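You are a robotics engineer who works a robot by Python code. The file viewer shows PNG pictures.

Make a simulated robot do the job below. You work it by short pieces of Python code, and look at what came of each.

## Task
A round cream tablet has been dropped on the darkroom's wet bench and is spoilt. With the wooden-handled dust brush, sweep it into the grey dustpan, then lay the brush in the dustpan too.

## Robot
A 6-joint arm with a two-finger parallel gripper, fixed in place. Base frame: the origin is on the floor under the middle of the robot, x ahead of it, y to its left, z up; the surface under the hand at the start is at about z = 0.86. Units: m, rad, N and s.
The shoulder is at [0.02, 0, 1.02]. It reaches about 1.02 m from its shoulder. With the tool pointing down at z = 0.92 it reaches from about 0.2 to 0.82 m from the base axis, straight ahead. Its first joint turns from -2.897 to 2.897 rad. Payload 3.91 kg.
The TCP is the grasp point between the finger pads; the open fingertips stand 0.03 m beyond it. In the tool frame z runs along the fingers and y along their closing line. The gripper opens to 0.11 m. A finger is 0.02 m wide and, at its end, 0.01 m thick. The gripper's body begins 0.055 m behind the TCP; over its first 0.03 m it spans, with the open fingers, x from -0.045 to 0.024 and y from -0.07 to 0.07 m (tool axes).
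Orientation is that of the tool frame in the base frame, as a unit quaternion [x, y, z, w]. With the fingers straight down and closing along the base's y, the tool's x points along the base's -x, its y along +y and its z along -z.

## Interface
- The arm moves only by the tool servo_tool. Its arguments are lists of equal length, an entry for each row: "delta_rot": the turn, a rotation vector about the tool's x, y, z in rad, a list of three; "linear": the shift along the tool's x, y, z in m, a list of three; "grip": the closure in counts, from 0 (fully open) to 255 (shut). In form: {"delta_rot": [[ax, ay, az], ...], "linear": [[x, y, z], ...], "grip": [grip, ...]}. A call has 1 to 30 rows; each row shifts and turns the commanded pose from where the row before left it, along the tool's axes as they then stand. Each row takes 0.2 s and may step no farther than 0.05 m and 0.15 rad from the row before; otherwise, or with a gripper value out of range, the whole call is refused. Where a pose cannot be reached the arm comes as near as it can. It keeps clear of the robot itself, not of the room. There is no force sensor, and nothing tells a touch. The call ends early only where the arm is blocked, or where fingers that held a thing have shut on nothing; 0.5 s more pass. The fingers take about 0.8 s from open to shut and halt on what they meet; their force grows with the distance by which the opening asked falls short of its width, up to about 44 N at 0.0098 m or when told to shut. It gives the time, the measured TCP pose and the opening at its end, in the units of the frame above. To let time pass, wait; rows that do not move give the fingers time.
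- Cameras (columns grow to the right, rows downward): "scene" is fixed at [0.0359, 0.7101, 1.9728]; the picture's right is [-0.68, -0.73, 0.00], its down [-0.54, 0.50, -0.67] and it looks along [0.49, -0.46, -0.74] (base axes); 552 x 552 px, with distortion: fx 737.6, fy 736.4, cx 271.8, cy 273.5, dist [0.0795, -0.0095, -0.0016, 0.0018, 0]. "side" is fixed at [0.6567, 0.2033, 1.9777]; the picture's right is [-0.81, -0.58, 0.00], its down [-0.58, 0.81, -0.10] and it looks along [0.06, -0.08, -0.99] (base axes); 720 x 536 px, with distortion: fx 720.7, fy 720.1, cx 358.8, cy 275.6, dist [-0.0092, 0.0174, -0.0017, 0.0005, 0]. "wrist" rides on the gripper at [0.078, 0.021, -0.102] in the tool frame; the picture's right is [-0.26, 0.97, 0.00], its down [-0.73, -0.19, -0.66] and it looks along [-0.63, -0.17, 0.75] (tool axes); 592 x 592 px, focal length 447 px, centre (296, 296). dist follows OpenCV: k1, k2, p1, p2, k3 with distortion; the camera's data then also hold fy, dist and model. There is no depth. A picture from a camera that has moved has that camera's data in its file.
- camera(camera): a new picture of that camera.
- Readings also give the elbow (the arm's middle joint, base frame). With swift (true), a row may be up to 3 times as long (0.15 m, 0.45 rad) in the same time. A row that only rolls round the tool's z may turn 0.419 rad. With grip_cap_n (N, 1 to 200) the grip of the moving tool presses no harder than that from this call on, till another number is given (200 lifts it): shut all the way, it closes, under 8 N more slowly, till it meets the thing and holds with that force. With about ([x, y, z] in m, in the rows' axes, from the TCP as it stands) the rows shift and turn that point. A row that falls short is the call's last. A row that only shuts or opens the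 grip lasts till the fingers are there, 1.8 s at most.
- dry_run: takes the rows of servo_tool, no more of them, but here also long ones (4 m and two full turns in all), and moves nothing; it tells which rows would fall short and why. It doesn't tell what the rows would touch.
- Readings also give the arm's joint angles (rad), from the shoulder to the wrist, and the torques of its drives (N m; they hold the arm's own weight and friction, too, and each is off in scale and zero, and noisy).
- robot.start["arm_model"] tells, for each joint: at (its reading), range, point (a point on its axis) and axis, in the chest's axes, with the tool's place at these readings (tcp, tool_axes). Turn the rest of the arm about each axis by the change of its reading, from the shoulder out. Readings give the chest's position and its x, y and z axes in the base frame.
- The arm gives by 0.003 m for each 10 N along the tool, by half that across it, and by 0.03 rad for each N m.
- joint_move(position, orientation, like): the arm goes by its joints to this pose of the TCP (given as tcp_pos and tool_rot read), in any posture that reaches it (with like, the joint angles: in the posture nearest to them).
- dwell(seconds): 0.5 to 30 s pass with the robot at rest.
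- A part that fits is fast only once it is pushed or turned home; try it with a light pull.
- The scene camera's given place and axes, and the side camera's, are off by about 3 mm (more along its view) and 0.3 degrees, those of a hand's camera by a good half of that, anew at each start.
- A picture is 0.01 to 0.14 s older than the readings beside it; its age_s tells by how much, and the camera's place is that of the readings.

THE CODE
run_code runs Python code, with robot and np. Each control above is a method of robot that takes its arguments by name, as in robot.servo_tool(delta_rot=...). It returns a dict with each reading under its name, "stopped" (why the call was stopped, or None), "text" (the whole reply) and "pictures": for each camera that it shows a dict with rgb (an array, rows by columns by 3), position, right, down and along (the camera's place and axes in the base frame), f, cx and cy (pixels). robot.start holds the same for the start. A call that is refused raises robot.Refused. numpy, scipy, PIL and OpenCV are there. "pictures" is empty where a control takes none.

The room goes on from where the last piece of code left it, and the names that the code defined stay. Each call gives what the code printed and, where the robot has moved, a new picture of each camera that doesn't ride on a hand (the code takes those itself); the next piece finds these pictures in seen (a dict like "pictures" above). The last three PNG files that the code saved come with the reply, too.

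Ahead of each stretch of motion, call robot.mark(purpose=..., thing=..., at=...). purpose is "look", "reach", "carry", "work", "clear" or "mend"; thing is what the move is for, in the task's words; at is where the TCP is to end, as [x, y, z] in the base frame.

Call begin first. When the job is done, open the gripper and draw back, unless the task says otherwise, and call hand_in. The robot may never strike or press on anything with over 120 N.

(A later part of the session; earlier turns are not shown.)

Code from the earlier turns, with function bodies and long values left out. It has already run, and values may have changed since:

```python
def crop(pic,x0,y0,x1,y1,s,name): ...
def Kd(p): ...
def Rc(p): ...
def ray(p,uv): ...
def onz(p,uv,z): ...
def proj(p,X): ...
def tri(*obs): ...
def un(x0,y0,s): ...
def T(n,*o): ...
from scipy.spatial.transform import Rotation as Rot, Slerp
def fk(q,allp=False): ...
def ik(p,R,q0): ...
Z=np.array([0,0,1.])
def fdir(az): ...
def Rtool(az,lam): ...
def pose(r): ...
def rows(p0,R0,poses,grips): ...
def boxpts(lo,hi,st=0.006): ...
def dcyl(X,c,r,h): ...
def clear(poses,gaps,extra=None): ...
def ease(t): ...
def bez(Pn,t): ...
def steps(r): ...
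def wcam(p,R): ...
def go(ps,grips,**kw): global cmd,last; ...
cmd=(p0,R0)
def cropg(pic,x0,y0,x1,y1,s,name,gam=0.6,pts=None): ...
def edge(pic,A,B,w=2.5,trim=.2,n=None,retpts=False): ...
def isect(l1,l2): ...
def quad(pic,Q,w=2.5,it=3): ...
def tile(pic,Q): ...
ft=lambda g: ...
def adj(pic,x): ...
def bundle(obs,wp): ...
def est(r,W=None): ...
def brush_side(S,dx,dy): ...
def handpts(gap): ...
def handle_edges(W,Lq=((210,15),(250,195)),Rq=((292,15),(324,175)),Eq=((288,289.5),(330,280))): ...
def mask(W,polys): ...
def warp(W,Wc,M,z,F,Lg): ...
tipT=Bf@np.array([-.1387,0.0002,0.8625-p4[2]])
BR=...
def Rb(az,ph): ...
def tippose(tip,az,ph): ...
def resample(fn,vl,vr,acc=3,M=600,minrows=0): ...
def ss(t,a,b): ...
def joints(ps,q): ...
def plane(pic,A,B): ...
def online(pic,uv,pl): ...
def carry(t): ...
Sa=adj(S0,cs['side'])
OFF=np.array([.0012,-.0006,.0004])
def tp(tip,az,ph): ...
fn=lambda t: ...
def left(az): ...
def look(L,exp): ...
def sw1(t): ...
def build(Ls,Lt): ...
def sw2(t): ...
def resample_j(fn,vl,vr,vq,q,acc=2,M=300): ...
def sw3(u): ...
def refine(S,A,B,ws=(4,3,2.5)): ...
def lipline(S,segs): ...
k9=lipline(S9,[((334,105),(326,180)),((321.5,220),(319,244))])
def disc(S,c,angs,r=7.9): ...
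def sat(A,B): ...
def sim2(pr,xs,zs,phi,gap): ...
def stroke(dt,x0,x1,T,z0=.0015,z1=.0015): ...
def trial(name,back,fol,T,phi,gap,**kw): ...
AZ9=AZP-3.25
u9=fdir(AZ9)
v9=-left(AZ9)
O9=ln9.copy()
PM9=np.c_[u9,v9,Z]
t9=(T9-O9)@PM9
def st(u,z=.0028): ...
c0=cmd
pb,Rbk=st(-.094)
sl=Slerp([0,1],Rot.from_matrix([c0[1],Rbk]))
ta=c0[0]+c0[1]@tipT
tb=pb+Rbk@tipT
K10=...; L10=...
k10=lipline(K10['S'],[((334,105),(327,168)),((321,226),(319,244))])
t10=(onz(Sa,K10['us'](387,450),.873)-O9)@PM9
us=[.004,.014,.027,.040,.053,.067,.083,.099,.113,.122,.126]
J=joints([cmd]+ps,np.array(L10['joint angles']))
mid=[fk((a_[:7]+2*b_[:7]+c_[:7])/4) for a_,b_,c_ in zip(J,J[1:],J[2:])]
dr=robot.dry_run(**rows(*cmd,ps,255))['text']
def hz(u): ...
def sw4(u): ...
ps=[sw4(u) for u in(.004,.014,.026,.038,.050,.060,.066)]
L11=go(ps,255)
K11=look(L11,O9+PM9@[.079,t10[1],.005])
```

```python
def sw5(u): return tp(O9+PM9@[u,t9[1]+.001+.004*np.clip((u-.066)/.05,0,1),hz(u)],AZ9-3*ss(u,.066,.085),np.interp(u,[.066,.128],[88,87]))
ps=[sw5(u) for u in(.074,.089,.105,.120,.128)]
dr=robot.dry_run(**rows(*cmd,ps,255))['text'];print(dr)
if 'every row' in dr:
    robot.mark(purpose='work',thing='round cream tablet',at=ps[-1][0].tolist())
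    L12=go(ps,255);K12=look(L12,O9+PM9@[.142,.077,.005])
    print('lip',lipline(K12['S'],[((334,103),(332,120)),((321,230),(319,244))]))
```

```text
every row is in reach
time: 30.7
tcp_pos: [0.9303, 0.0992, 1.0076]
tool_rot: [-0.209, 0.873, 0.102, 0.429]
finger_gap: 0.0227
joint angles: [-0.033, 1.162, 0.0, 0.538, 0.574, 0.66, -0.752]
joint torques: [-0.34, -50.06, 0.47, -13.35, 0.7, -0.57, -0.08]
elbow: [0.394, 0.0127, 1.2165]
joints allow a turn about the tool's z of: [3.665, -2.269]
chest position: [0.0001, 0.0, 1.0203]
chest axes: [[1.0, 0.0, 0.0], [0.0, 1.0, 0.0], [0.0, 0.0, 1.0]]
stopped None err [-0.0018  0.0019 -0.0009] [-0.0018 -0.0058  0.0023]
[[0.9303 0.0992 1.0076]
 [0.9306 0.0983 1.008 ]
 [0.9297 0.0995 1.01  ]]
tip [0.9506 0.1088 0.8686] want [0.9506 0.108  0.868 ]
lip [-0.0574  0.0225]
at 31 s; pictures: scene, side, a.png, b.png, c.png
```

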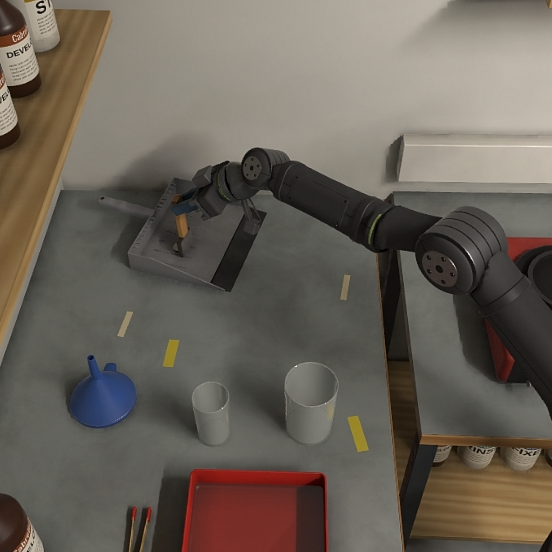

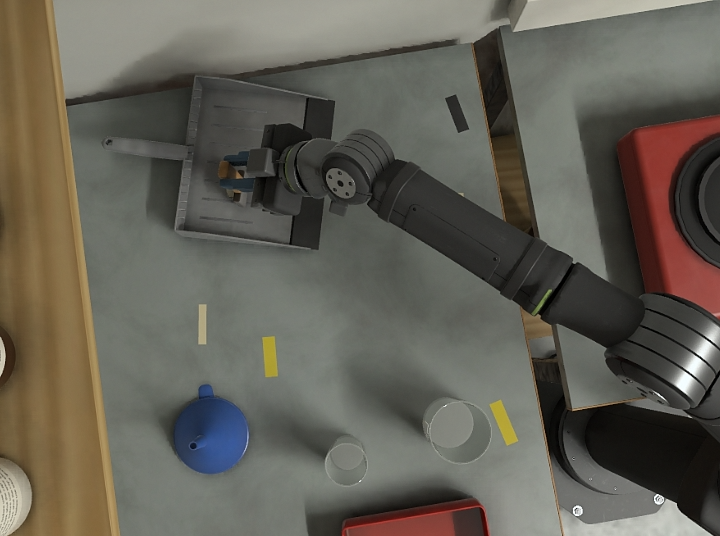

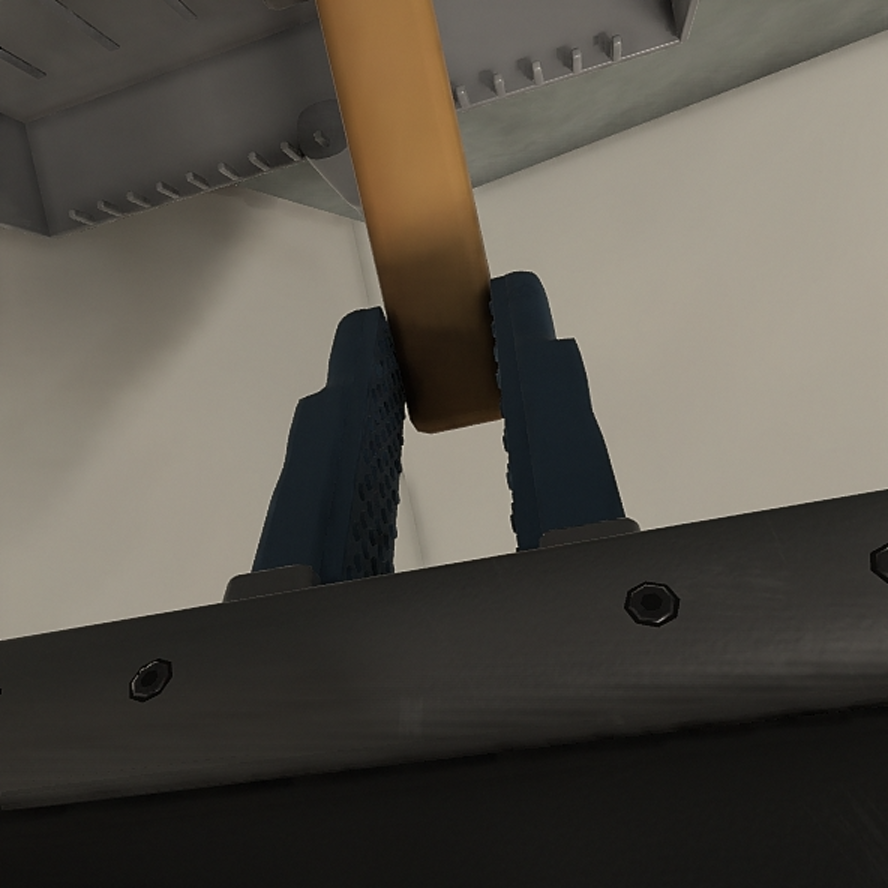

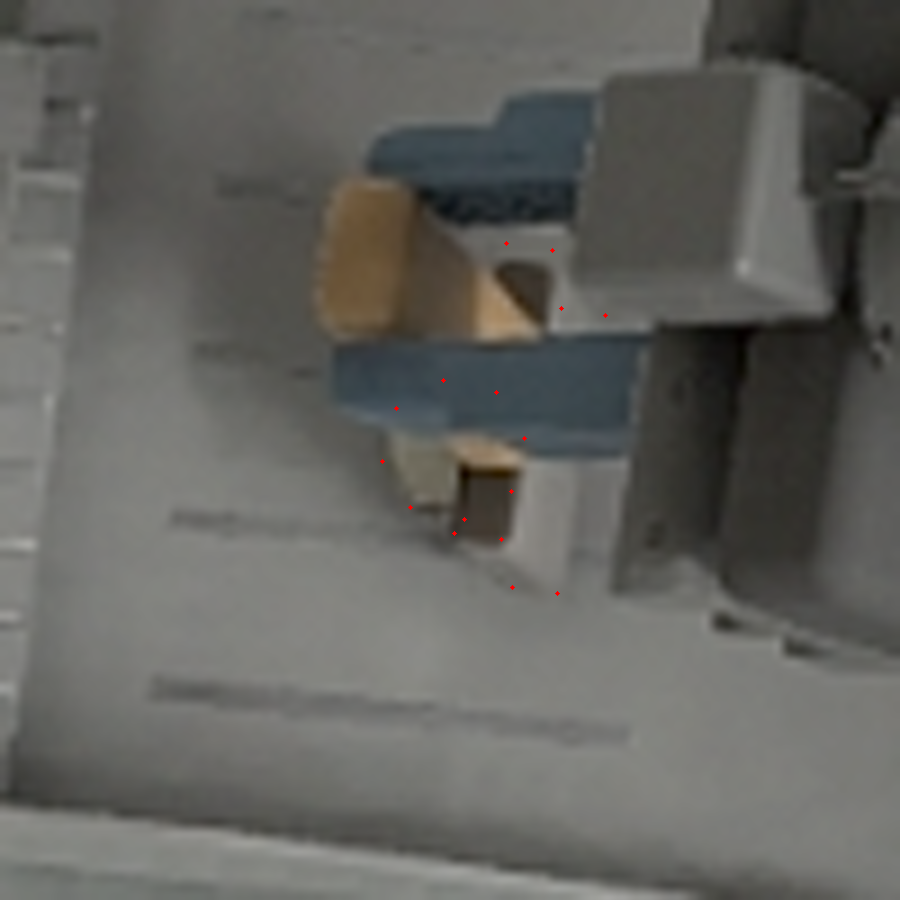

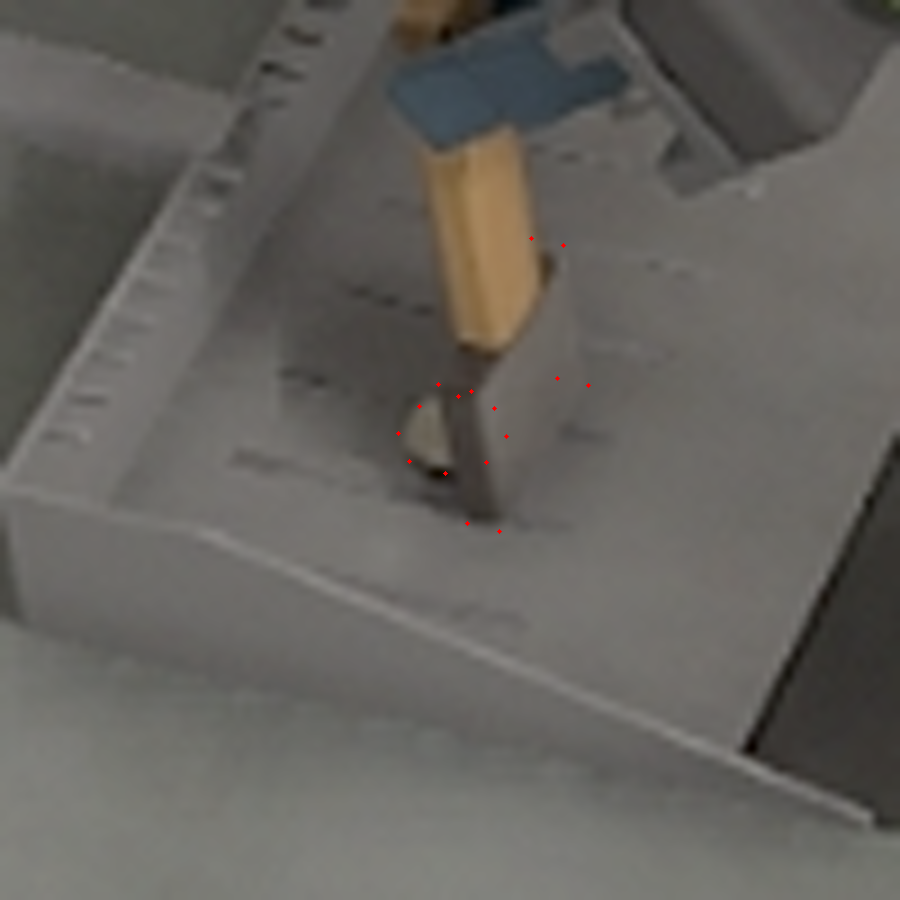

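```python
AZL=AZ9+90+23
hend=O9+PM9@[.075,.042,0];tipL=hend-.144*fdir(AZL)+.0082*Z;print((tipL-O9)@PM9)
tipS=cmd[0]-OFF+cmd[1]@tipT
def lay(t):
    tip=bez([tipS,tipS-.02*u9+.025*Z,tipL-.02*u9-.01*v9+.035*Z,tipL+.028*Z,tipL],t)
    return tp(tip,AZ9-3+(AZL-AZ9+3)*ss(t,.04,.85),87*(1-ss(t,.02,.9)))
print(lay(0)[0]-cmd[0])
q12=np.array(L12['joint angles'])
ps,tt=resample_j(lay,lambda t:.025-.016*ss(t,.8,1),.145,.2,q12);print(len(ps),steps(rows(*cmd,ps,255)))
print(joints(ps,q12)[::2])
from scipy.spatial import cKDTree
wall=[[u,v,z] for u in np.arange(.012,.216,.003) for v in(0,.003,.238,.241) for z in np.arange(0,np.interp(u,[.012,.166],[.004,.048])+.001,.002)]+[[u,v,z] for u in(.2,.216) for v in np.arange(0,.241,.003) for z in np.arange(0,.05,.003)]
KW=cKDTree(np.array(wall));KT=cKDTree(np.array([[.141+.012*np.cos(a),.078+.012*np.sin(a),.013] for a in np.arange(0,6.28,.2)]))
def panclear(poses,gaps,brush=True):
    out={}
    if np.isscalar(gaps): gaps=[gaps]*len(poses)
    for i,((p,R),g) in enumerate(zip(poses,gaps)):
        H=handpts(g)
        if brush: H.update(BR)
        for n,X in H.items():
            Xw=X@R.T+p-OFF;X=(Xw-O9)@PM9
            for k,val in(('wall',KW.query(X)[0].min()),('tab',KT.query(X)[0].min()),('z',X[:,2].min()),('room',((Xw[:,:2]-[1.10,0])@[-.68,.73]).min())):
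                out[n,k]=min(out.get((n,k),(9,0)),(round(float(val),4),i))
    return out
print(panclear(ps,.0227))
print(robot.dry_run(**rows(*cmd,ps,255))['text'])
```

```text
[0.1313 0.1746 0.0082]
[0. 0. 0.]
25 (np.float64(0.01730782375013382), np.float64(0.13868306843468198))
[[-0.0245  1.1712  0.      0.4888  0.5461  0.7253 -0.7263  0.    ]
 [-0.0081  1.3347  0.      0.1132  0.4809  1.0406 -0.6909  0.    ]
 [-0.0036  1.4543  0.     -0.1463  0.4616  1.2333 -0.6999  0.0183]
 [-0.0123  1.4453  0.     -0.1463  0.4396  1.3564 -0.8667  0.0668]
 [-0.0389  1.4396  0.     -0.1463  0.3656  1.4601 -1.0431  0.1031]
 [-0.0774  1.4375  0.     -0.1463  0.2498  1.5432 -1.2382  0.1236]
 [-0.1216  1.4409  0.     -0.1463  0.1047  1.5993 -1.4508  0.1267]
 [-0.1649  1.4517  0.     -0.1462 -0.0521  1.621  -1.6701  0.1125]
 [-0.2001  1.4708  0.     -0.1463 -0.2002  1.603  -1.8812  0.0829]
 [-0.2216  1.4982  0.     -0.1463 -0.3235  1.5427 -2.0702  0.0419]
 [-0.2277  1.5074  0.     -0.0936 -0.4128  1.4215 -2.2004  0.    ]
 [-0.2278  1.3481  0.      0.2753 -0.4745  1.1733 -2.1441  0.    ]
 [-0.2303  1.3574  0.      0.3196 -0.5172  1.1051 -2.1075  0.    ]]
{('fing', 'wall'): (0.0205, 24), ('fing', 'tab'): (0.0258, 24), ('fing', 'z'): (0.0073, 24), ('fing', 'room'): (0.1221, 7), ('body', 'wall'): (0.0415, 24), ('body', 'tab'): (0.099, 24), ('body', 'z'): (0.0484, 24), ('body', 'room'): (0.0706, 8), ('cam', 'wall'): (0.1207, 24), ('cam', 'tab'): (0.1409, 24), ('cam', 'z'): (0.1257, 0), ('cam', 'room'): (0.0937, 10), ('head', 'wall'): (0.0457, 24), ('head', 'tab'): (0.0068, 0), ('head', 'z'): (0.0082, 24), ('head', 'room'): (0.0839, 24), ('handle', 'wall'): (0.0286, 20), ('handle', 'tab'): (0.0228, 24), ('handle', 'z'): (0.0057, 24), ('handle', 'room'): (0.1304, 24)}
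would fall short: row 5, 6, 7, 8, 9, 10, 11, 12, 13, 14, 15, 16, 17, 18, 19, 20, 21, 23, 24 (row 5: joint 3 at its end (1 is at the shoulder); short by 0.01 m and 0.105 rad; another posture of the arm reaches the last pose)
at 31 s; pictures: scene, side
```

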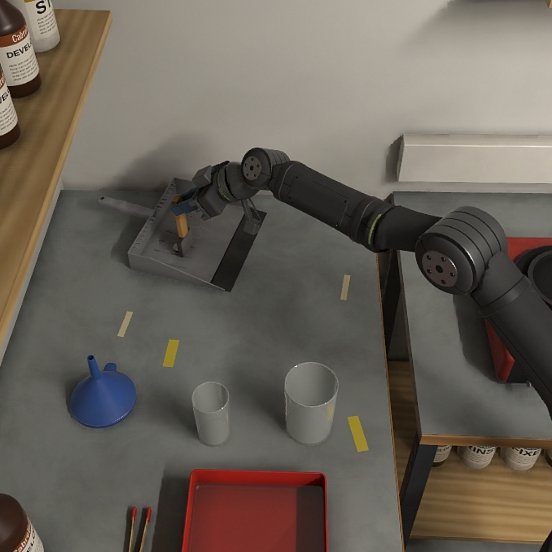

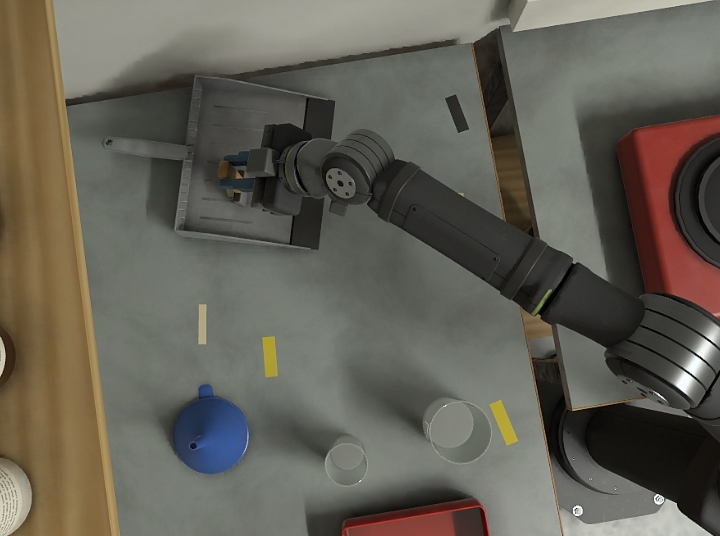

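```python
AZL=AZ9+90+26
hend=O9+PM9@[.073,.042,0];tipL=hend-.144*fdir(AZL)+.0082*Z;print((tipL-O9)@PM9)
pL,RL=tp(tipL,AZL,0);c0=cmd
qa,_=ik(*c0,q12);qb,_=ik(pL,RL,np.array([-.23,1.35,0,.32,-.52,1.1,-2.1]));print(qa,qb)
def lay(t):
    s=ss(t,0.02,.93);p,R=fk(qa+(qb-qa)*s);R=Rot.from_matrix(R).as_matrix()
    tz=(p+R@tipT)[2];z0=(c0[0]+c0[1]@tipT)[2];z1=(pL+RL@tipT)[2]
    want=z0+(z1-z0)*t+.030*np.sin(np.pi*t)**.8
    return p+(want-tz)*Z-.012*np.sin(np.pi*t)*u9,R
print(lay(0)[0]-cmd[0],lay(1)[0]-pL)
ps,tt=resample_j(lay,lambda t:.025-.016*ss(t,.8,1),.14,.2,q12);ps[-1]=(pL,RL);print(len(ps),steps(rows(*cmd,ps,255)))
print(joints(ps,q12)[::2]);print(np.array([np.r_[(p-O9)@PM9,(p+R@tipT-O9)@PM9] for p,R in ps]))
print(panclear([lay(t) for t in np.linspace(0,1,50)],.0227))
print(robot.dry_run(**rows(*cmd,ps,255))['text'])
```

```text
[0.1361 0.1714 0.0082]
[-0.0315  1.1683  0.      0.5234  0.568   0.6709 -0.74  ] [-0.2248  1.3264  0.      0.3822 -0.5056  1.0493 -2.1469]
[-0.  0. -0.] [-0. -0.  0.]
20 (np.float64(0.013749143055998524), np.float64(0.1372195354690945))
[[-0.0322  1.151   0.      0.5267  0.5462  0.689  -0.7497  0.    ]
 [-0.051   1.1338  0.      0.5055  0.4142  0.7695 -0.8876  0.    ]
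 [-0.0715  1.1333  0.      0.4854  0.2969  0.8353 -1.0466  0.    ]
 [-0.0927  1.1399  0.      0.4725  0.1852  0.8871 -1.2154  0.    ]
 [-0.1144  1.1518  0.      0.4665  0.0735  0.9264 -1.3872  0.    ]
 [-0.1366  1.1686  0.      0.4644 -0.0413  0.9559 -1.5573  0.    ]
 [-0.1592  1.1905  0.      0.4623 -0.1609  0.98   -1.7233  0.    ]
 [-0.1823  1.2186  0.      0.456  -0.2857  1.0028 -1.8846  0.    ]
 [-0.2061  1.2559  0.      0.4393 -0.4148  1.0286 -2.0425  0.    ]
 [-0.2244  1.3172  0.      0.3895 -0.5049  1.0508 -2.1484  0.    ]]
[[0.1036 0.079  0.1585 0.1241 0.0831 0.0183]
 [0.1004 0.0736 0.1654 0.1152 0.0906 0.0254]
 [0.0981 0.0686 0.1674 0.1082 0.0986 0.0292]
 [0.096  0.0642 0.1669 0.1023 0.1071 0.0319]
 [0.0938 0.0603 0.1644 0.0976 0.1157 0.0339]
 [0.0916 0.0569 0.1602 0.0939 0.1243 0.0355]
 [0.0893 0.0541 0.1546 0.0914 0.1327 0.0367]
 [0.087  0.0517 0.1479 0.0901 0.1406 0.0375]
 [0.0847 0.0498 0.1403 0.0898 0.1479 0.0381]
 [0.0824 0.0483 0.1319 0.0906 0.1545 0.0383]
 [0.0802 0.0472 0.123  0.0924 0.1603 0.0383]
 [0.078  0.0466 0.1137 0.0952 0.1652 0.038 ]
 [0.076  0.0462 0.1043 0.0988 0.1691 0.0374]
 [0.0742 0.0461 0.0949 0.1034 0.172  0.0365]
 [0.0727 0.0463 0.0855 0.1087 0.1738 0.035 ]
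 [0.0715 0.0466 0.0762 0.1147 0.1746 0.033 ]
 [0.0709 0.0471 0.0667 0.1214 0.1744 0.03  ]
 [0.0714 0.0476 0.0557 0.1293 0.1732 0.0245]
 [0.0751 0.0478 0.0425 0.1358 0.1725 0.0131]
 [0.0762 0.0478 0.038  0.1369 0.1725 0.0086]]
{('fing', 'wall'): (0.0203, 49), ('fing', 'tab'): (0.0275, 49), ('fing', 'z'): (0.0073, 49), ('fing', 'room'): (0.1552, 0), ('body', 'wall'): (0.0426, 49), ('body', 'tab'): (0.1009, 49), ('body', 'z'): (0.0484, 49), ('body', 'room'): (0.1365, 0), ('cam', 'wall'): (0.1194, 0), ('cam', 'tab'): (0.1416, 49), ('cam', 'z'): (0.1148, 0), ('cam', 'room'): (0.164, 28), ('head', 'wall'): (0.0414, 49), ('head', 'tab'): (0.0018, 0), ('head', 'z'): (0.0077, 0), ('head', 'room'): (0.0846, 49), ('handle', 'wall'): (0.0325, 40), ('handle', 'tab'): (0.0214, 49), ('handle', 'z'): (0.0057, 49), ('handle', 'room'): (0.1312, 49)}
every row is in reach
at 31 s; pictures: scene, side
```

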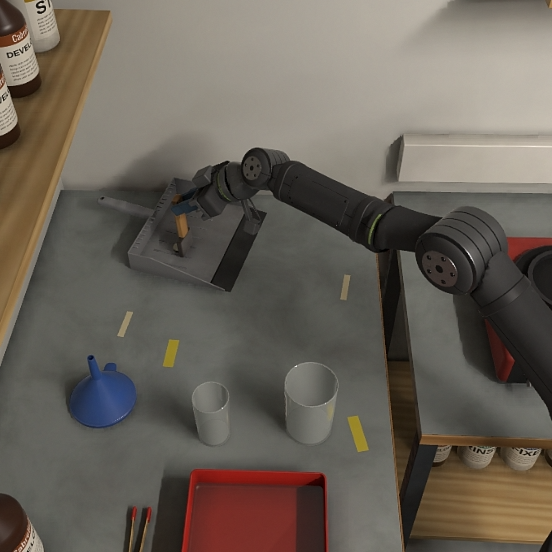

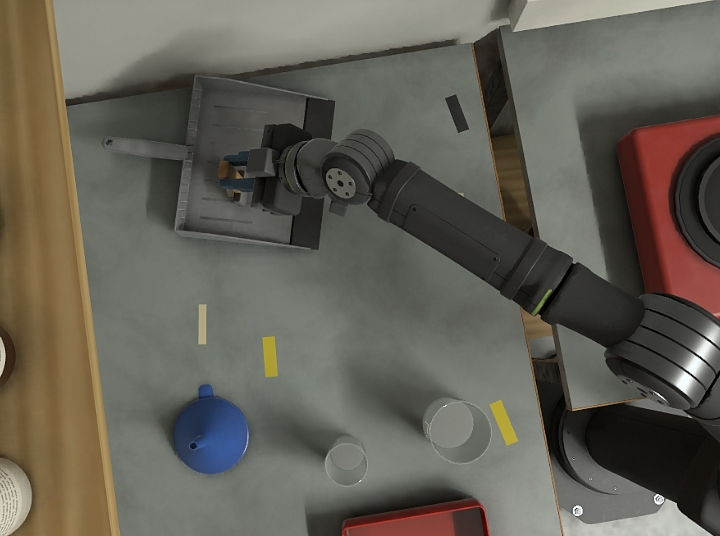

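```python
ps=ps[:-2]+[lay(tt[-3]+(1-tt[-3])*k) for k in(.55,.87)]+[(pL,RL)]
robot.mark(purpose='carry',thing='wooden-handled dust brush',at=pL.tolist())
L13=go(ps,255);K13=look(L13,O9+PM9@[.141,.078,.005])
print((K13['E'][0]-O9)@PM9)
```

```text
time: 35.3
tcp_pos: [0.8882, 0.1117, 0.8992]
tool_rot: [0.911, -0.283, 0.287, 0.087]
finger_gap: 0.0227
joint angles: [-0.227, 1.323, 0.0, 0.389, -0.506, 1.047, -2.142]
joint torques: [-0.32, -51.24, 0.36, -13.71, -0.68, -0.3, 0.04]
elbow: [0.4074, 0.0896, 1.1531]
joints allow a turn about the tool's z of: [5.061, -0.873]
chest position: [0.0001, 0.0, 1.0203]
chest axes: [[1.0, 0.0, 0.0], [0.0, 1.0, 0.0], [0.0, 0.0, 1.0]]
stopped None err [-0.0013  0.0012  0.0009] [ 0.0029 -0.0014 -0.0014]
[[0.8882 0.1117 0.8992]
 [0.8884 0.1123 0.8983]
 [0.8876 0.1148 0.8987]]
tip [1.0026 0.0348 0.8692] want [1.0029 0.033  0.8685]
[0.0762 0.045  0.0384]
at 35 s; pictures: scene, side, a.png, b.png, c.png
```

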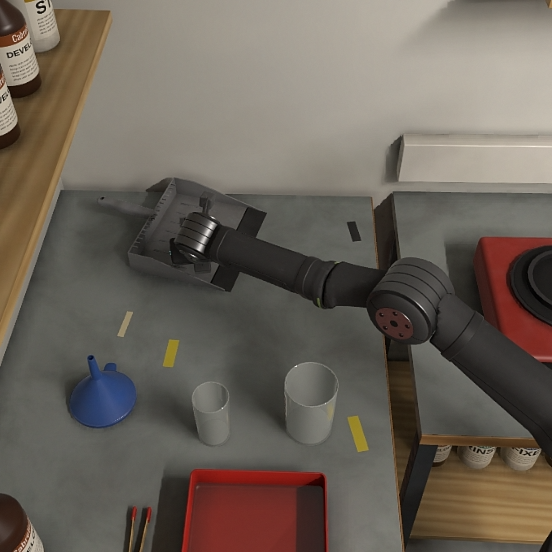

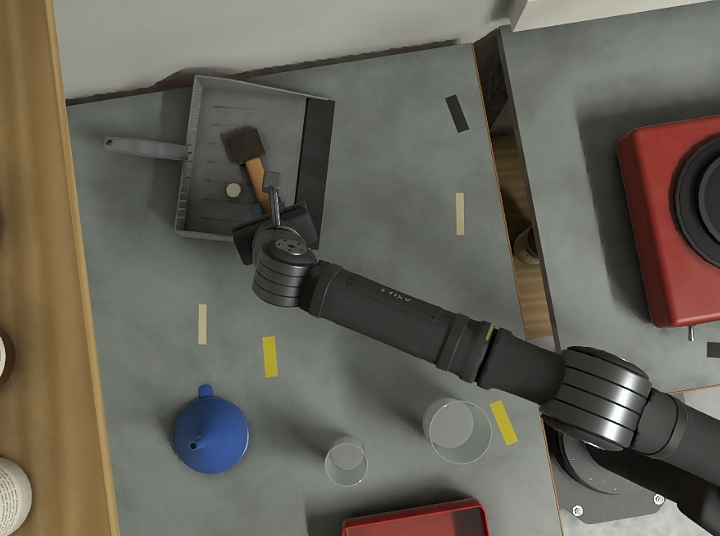

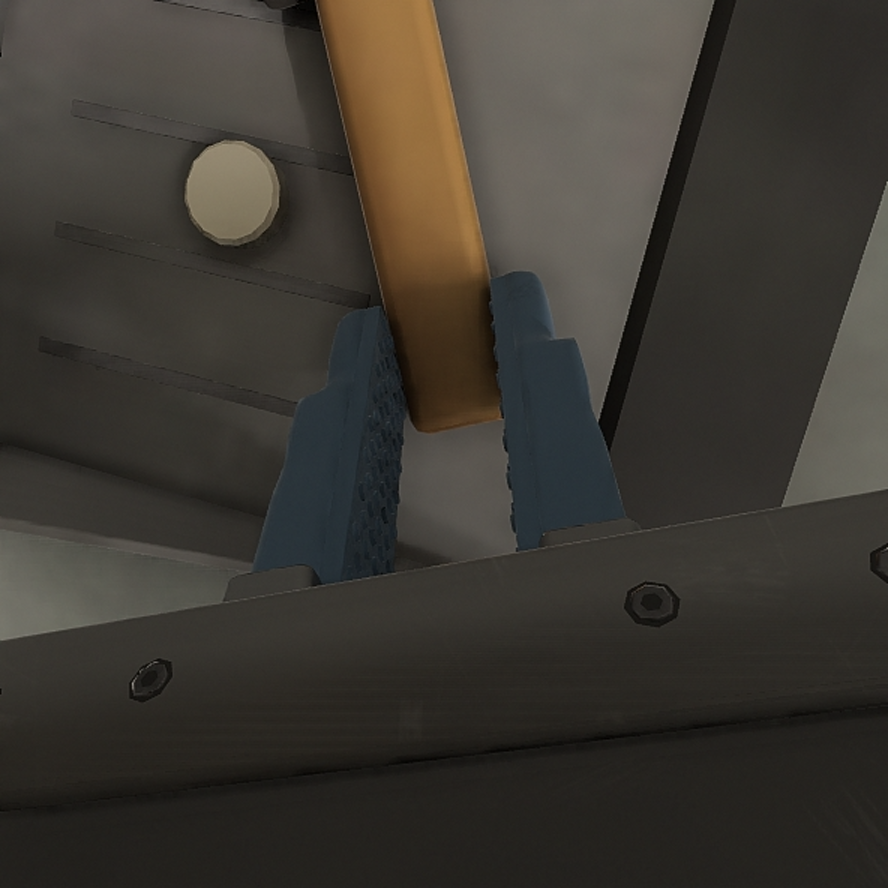

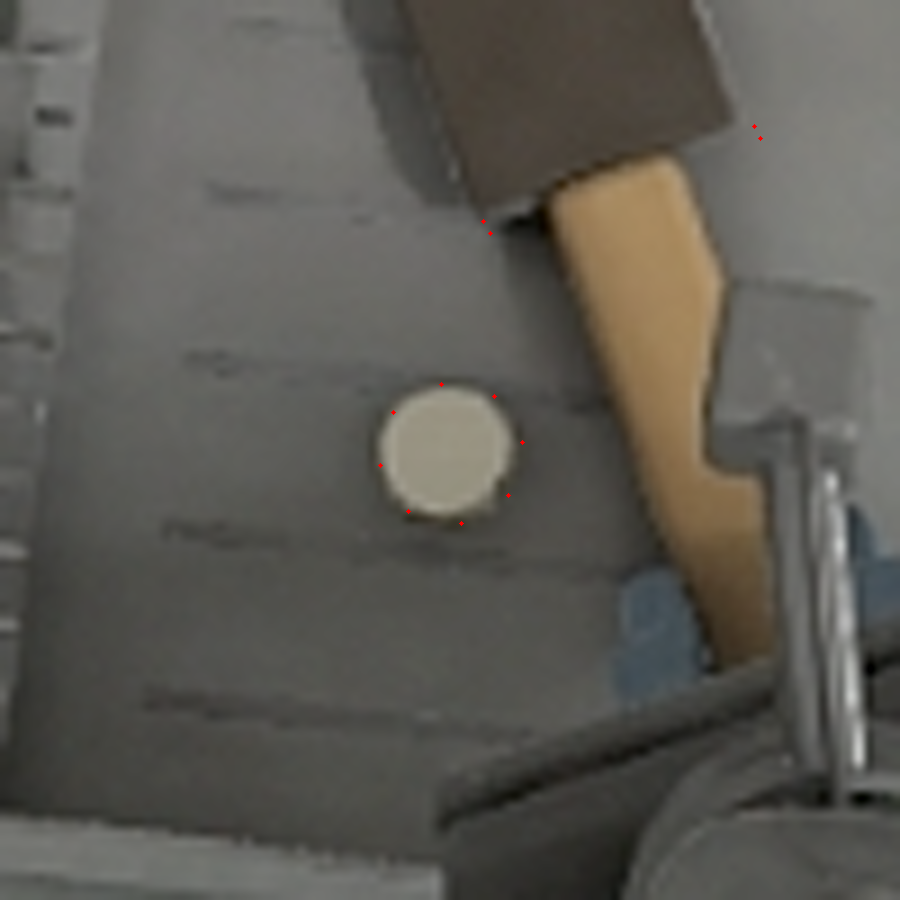

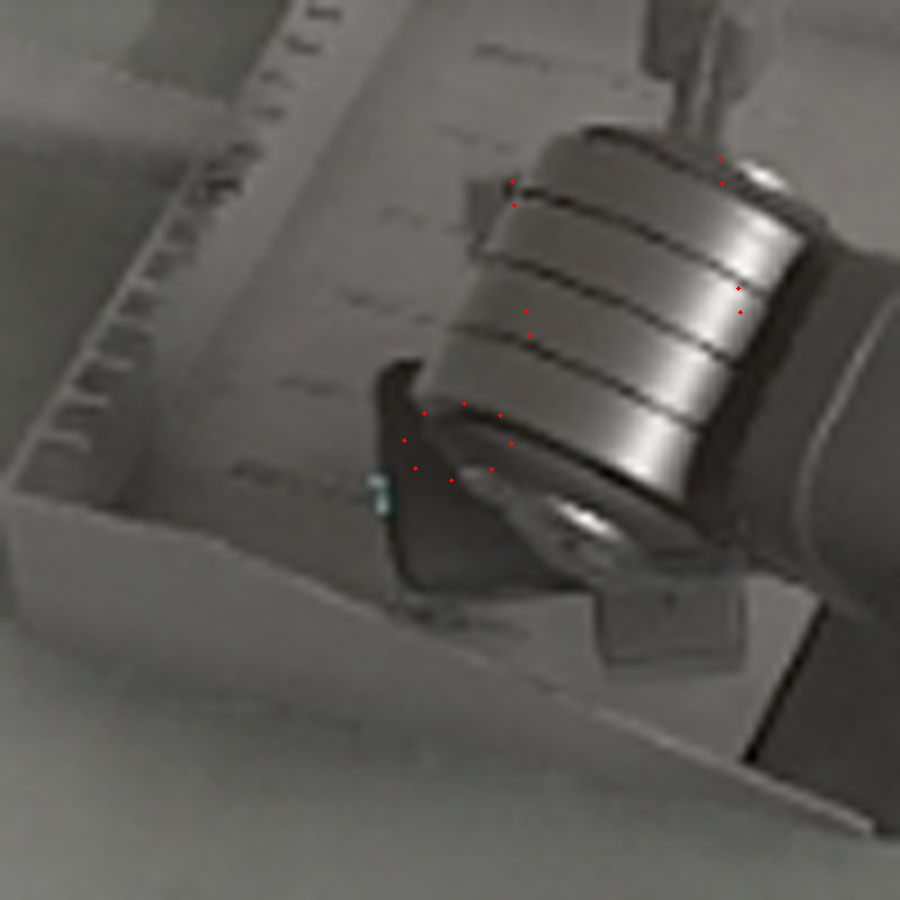

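```python
c0=cmd;pend=c0[0]+[-.15,.03,.15]
fn=lambda t:(bez([c0[0],c0[0]+[-.018,.01,.075],pend],t),c0[1])
ps,tt=resample(fn,.04,.14);gr=167*(1-ss(tt,.25,1))
print(len(ps),panclear([c0]+ps,np.r_[.038,.11*(1-gr/255)],False));print({k:v for k,v in clear(ps,.11).items() if v[0]<.08})
dr=robot.dry_run(**rows(*cmd,ps,gr))['text'];print(dr)
if 'every row' in dr:
    robot.mark(purpose='clear',thing='wooden-handled dust brush',at=pend.tolist())
    go([cmd],167)
    L14=go(ps,gr)
    S14=robot.camera(camera='side')['pictures']['side'];C14=robot.camera(camera='scene')['pictures']['scene']
    cropg(S14,90,60,360,260,4,'a.png',.8);cropg(C14,90,165,290,305,5,'b.png',.8)
    print('lip',lipline(S14,[((334,103),(328,160)),((327,170),(324,200))]))
```

```text
8 {('fing', 'wall'): (0.0165, 0), ('fing', 'tab'): (0.0236, 0), ('fing', 'z'): (0.0073, 0), ('fing', 'room'): (0.1938, 0), ('body', 'wall'): (0.0426, 0), ('body', 'tab'): (0.1009, 0), ('body', 'z'): (0.0484, 0), ('body', 'room'): (0.2218, 0), ('cam', 'wall'): (0.1212, 0), ('cam', 'tab'): (0.1416, 0), ('cam', 'z'): (0.1405, 0), ('cam', 'room'): (0.1764, 0)}
{}
every row is in reach
time: 36.1
tcp_pos: [0.8882, 0.1118, 0.8993]
tool_rot: [0.911, -0.283, 0.287, 0.087]
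finger_gap: 0.0377
joint angles: [-0.227, 1.323, 0.0, 0.389, -0.506, 1.047, -2.142]
joint torques: [-0.43, -51.54, 0.48, -12.85, -0.61, -0.31, 0.04]
elbow: [0.4074, 0.0896, 1.1531]
joints allow a turn about the tool's z of: [5.061, -0.873]
chest position: [0.0001, 0.0, 1.0203]
chest axes: [[1.0, 0.0, 0.0], [0.0, 1.0, 0.0], [0.0, 0.0, 1.0]]
stopped None err [-0.0013  0.0013  0.001 ] [ 0.0029 -0.0014 -0.0014]
time: 38.1
tcp_pos: [0.7394, 0.1429, 1.0466]
tool_rot: [0.911, -0.279, 0.288, 0.09]
finger_gap: 0.1098
joint angles: [-0.326, 0.78, 0.0, 1.03, -0.572, 1.011, -1.99]
joint torques: [0.5, -38.54, 0.29, -12.99, -0.52, -0.23, -0.06]
elbow: [0.2818, 0.0892, 1.3378]
joints allow a turn about the tool's z of: [4.887, -0.873]
chest position: [0.0001, 0.0, 1.0203]
chest axes: [[1.0, 0.0, 0.0], [0.0, 1.0, 0.0], [0.0, 0.0, 1.0]]
stopped None err [-0.0001  0.0024 -0.0017] [-0.0055 -0.0009  0.0043]
lip [-0.0578  0.0225]
at 38 s; pictures: scene, side, a.png, b.png
```

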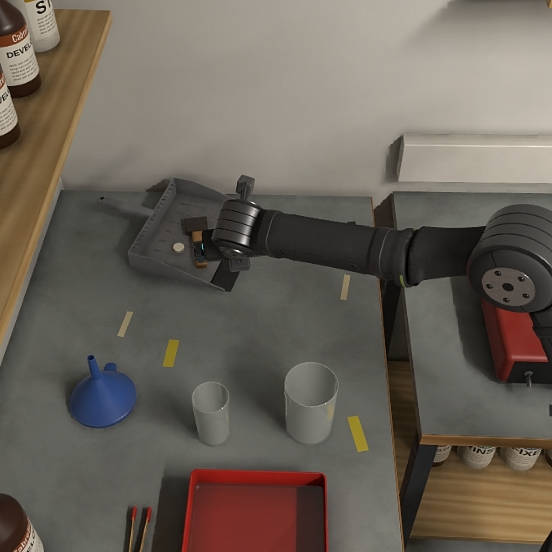

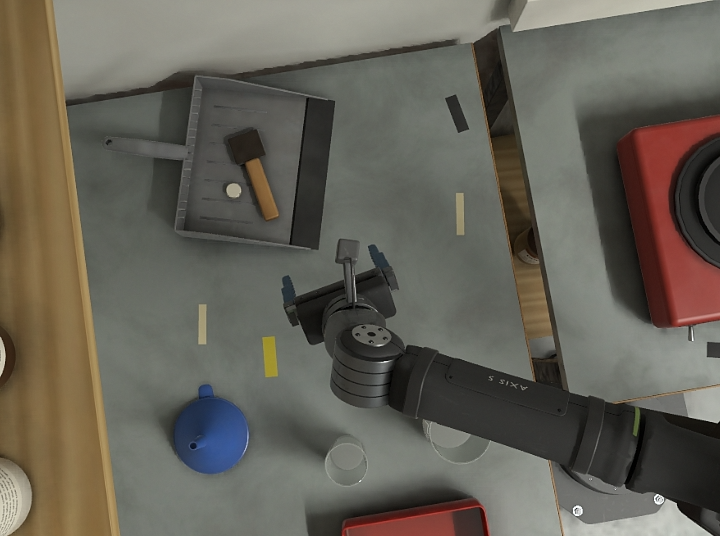

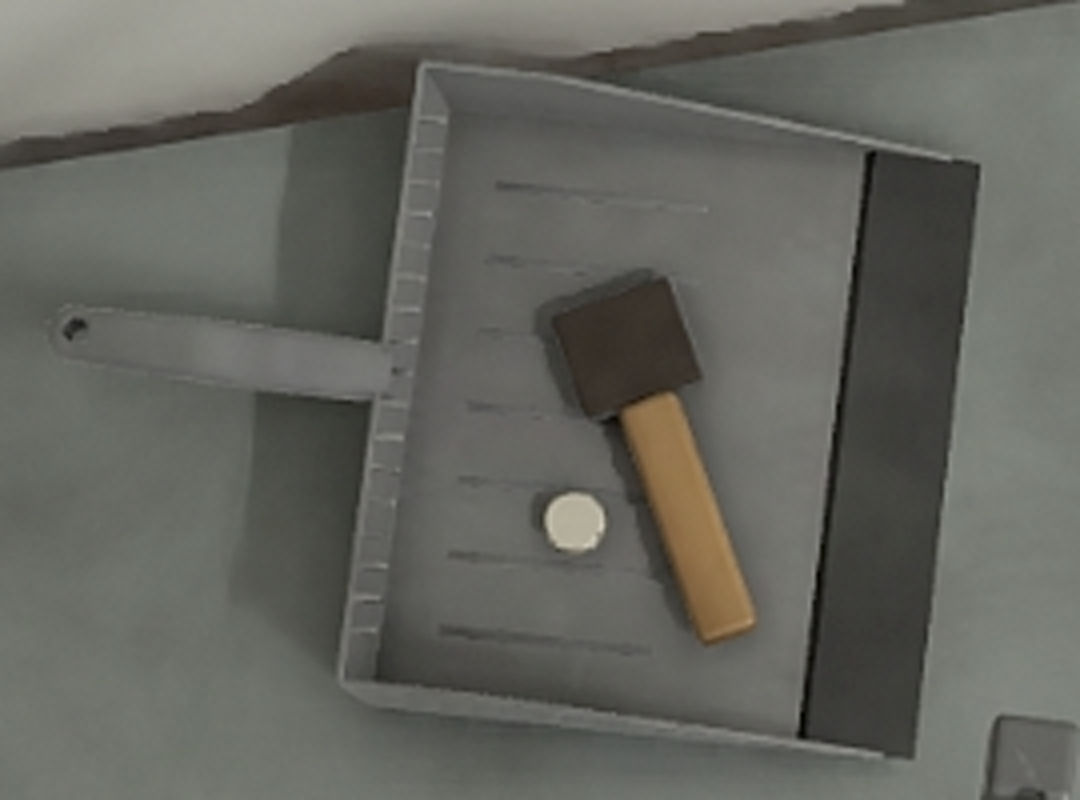

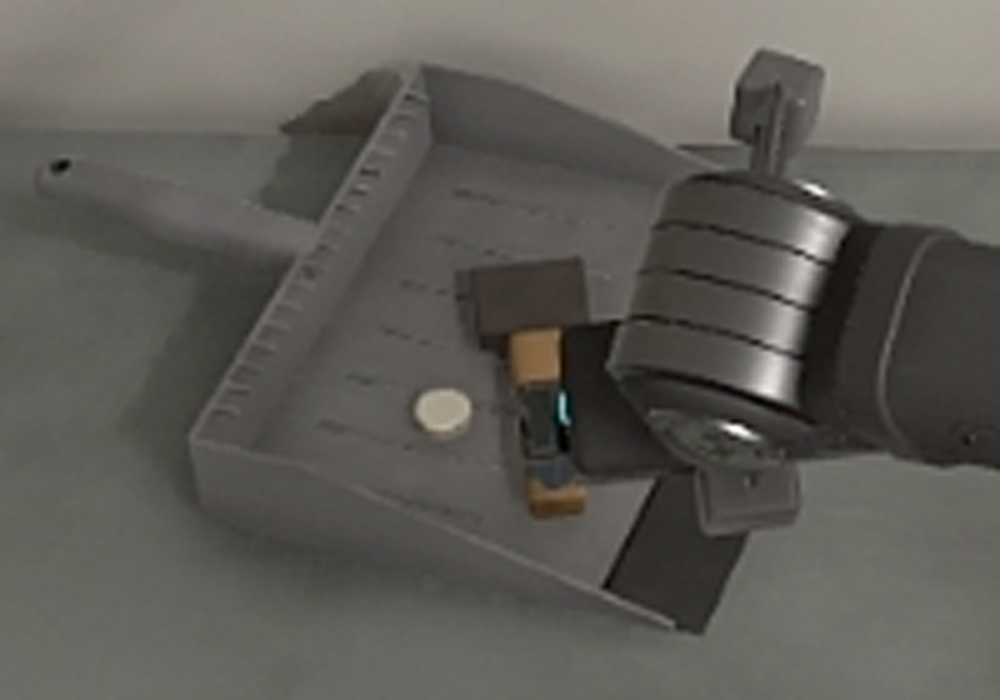

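Request:
hand_in()

```text
Handed in.
```

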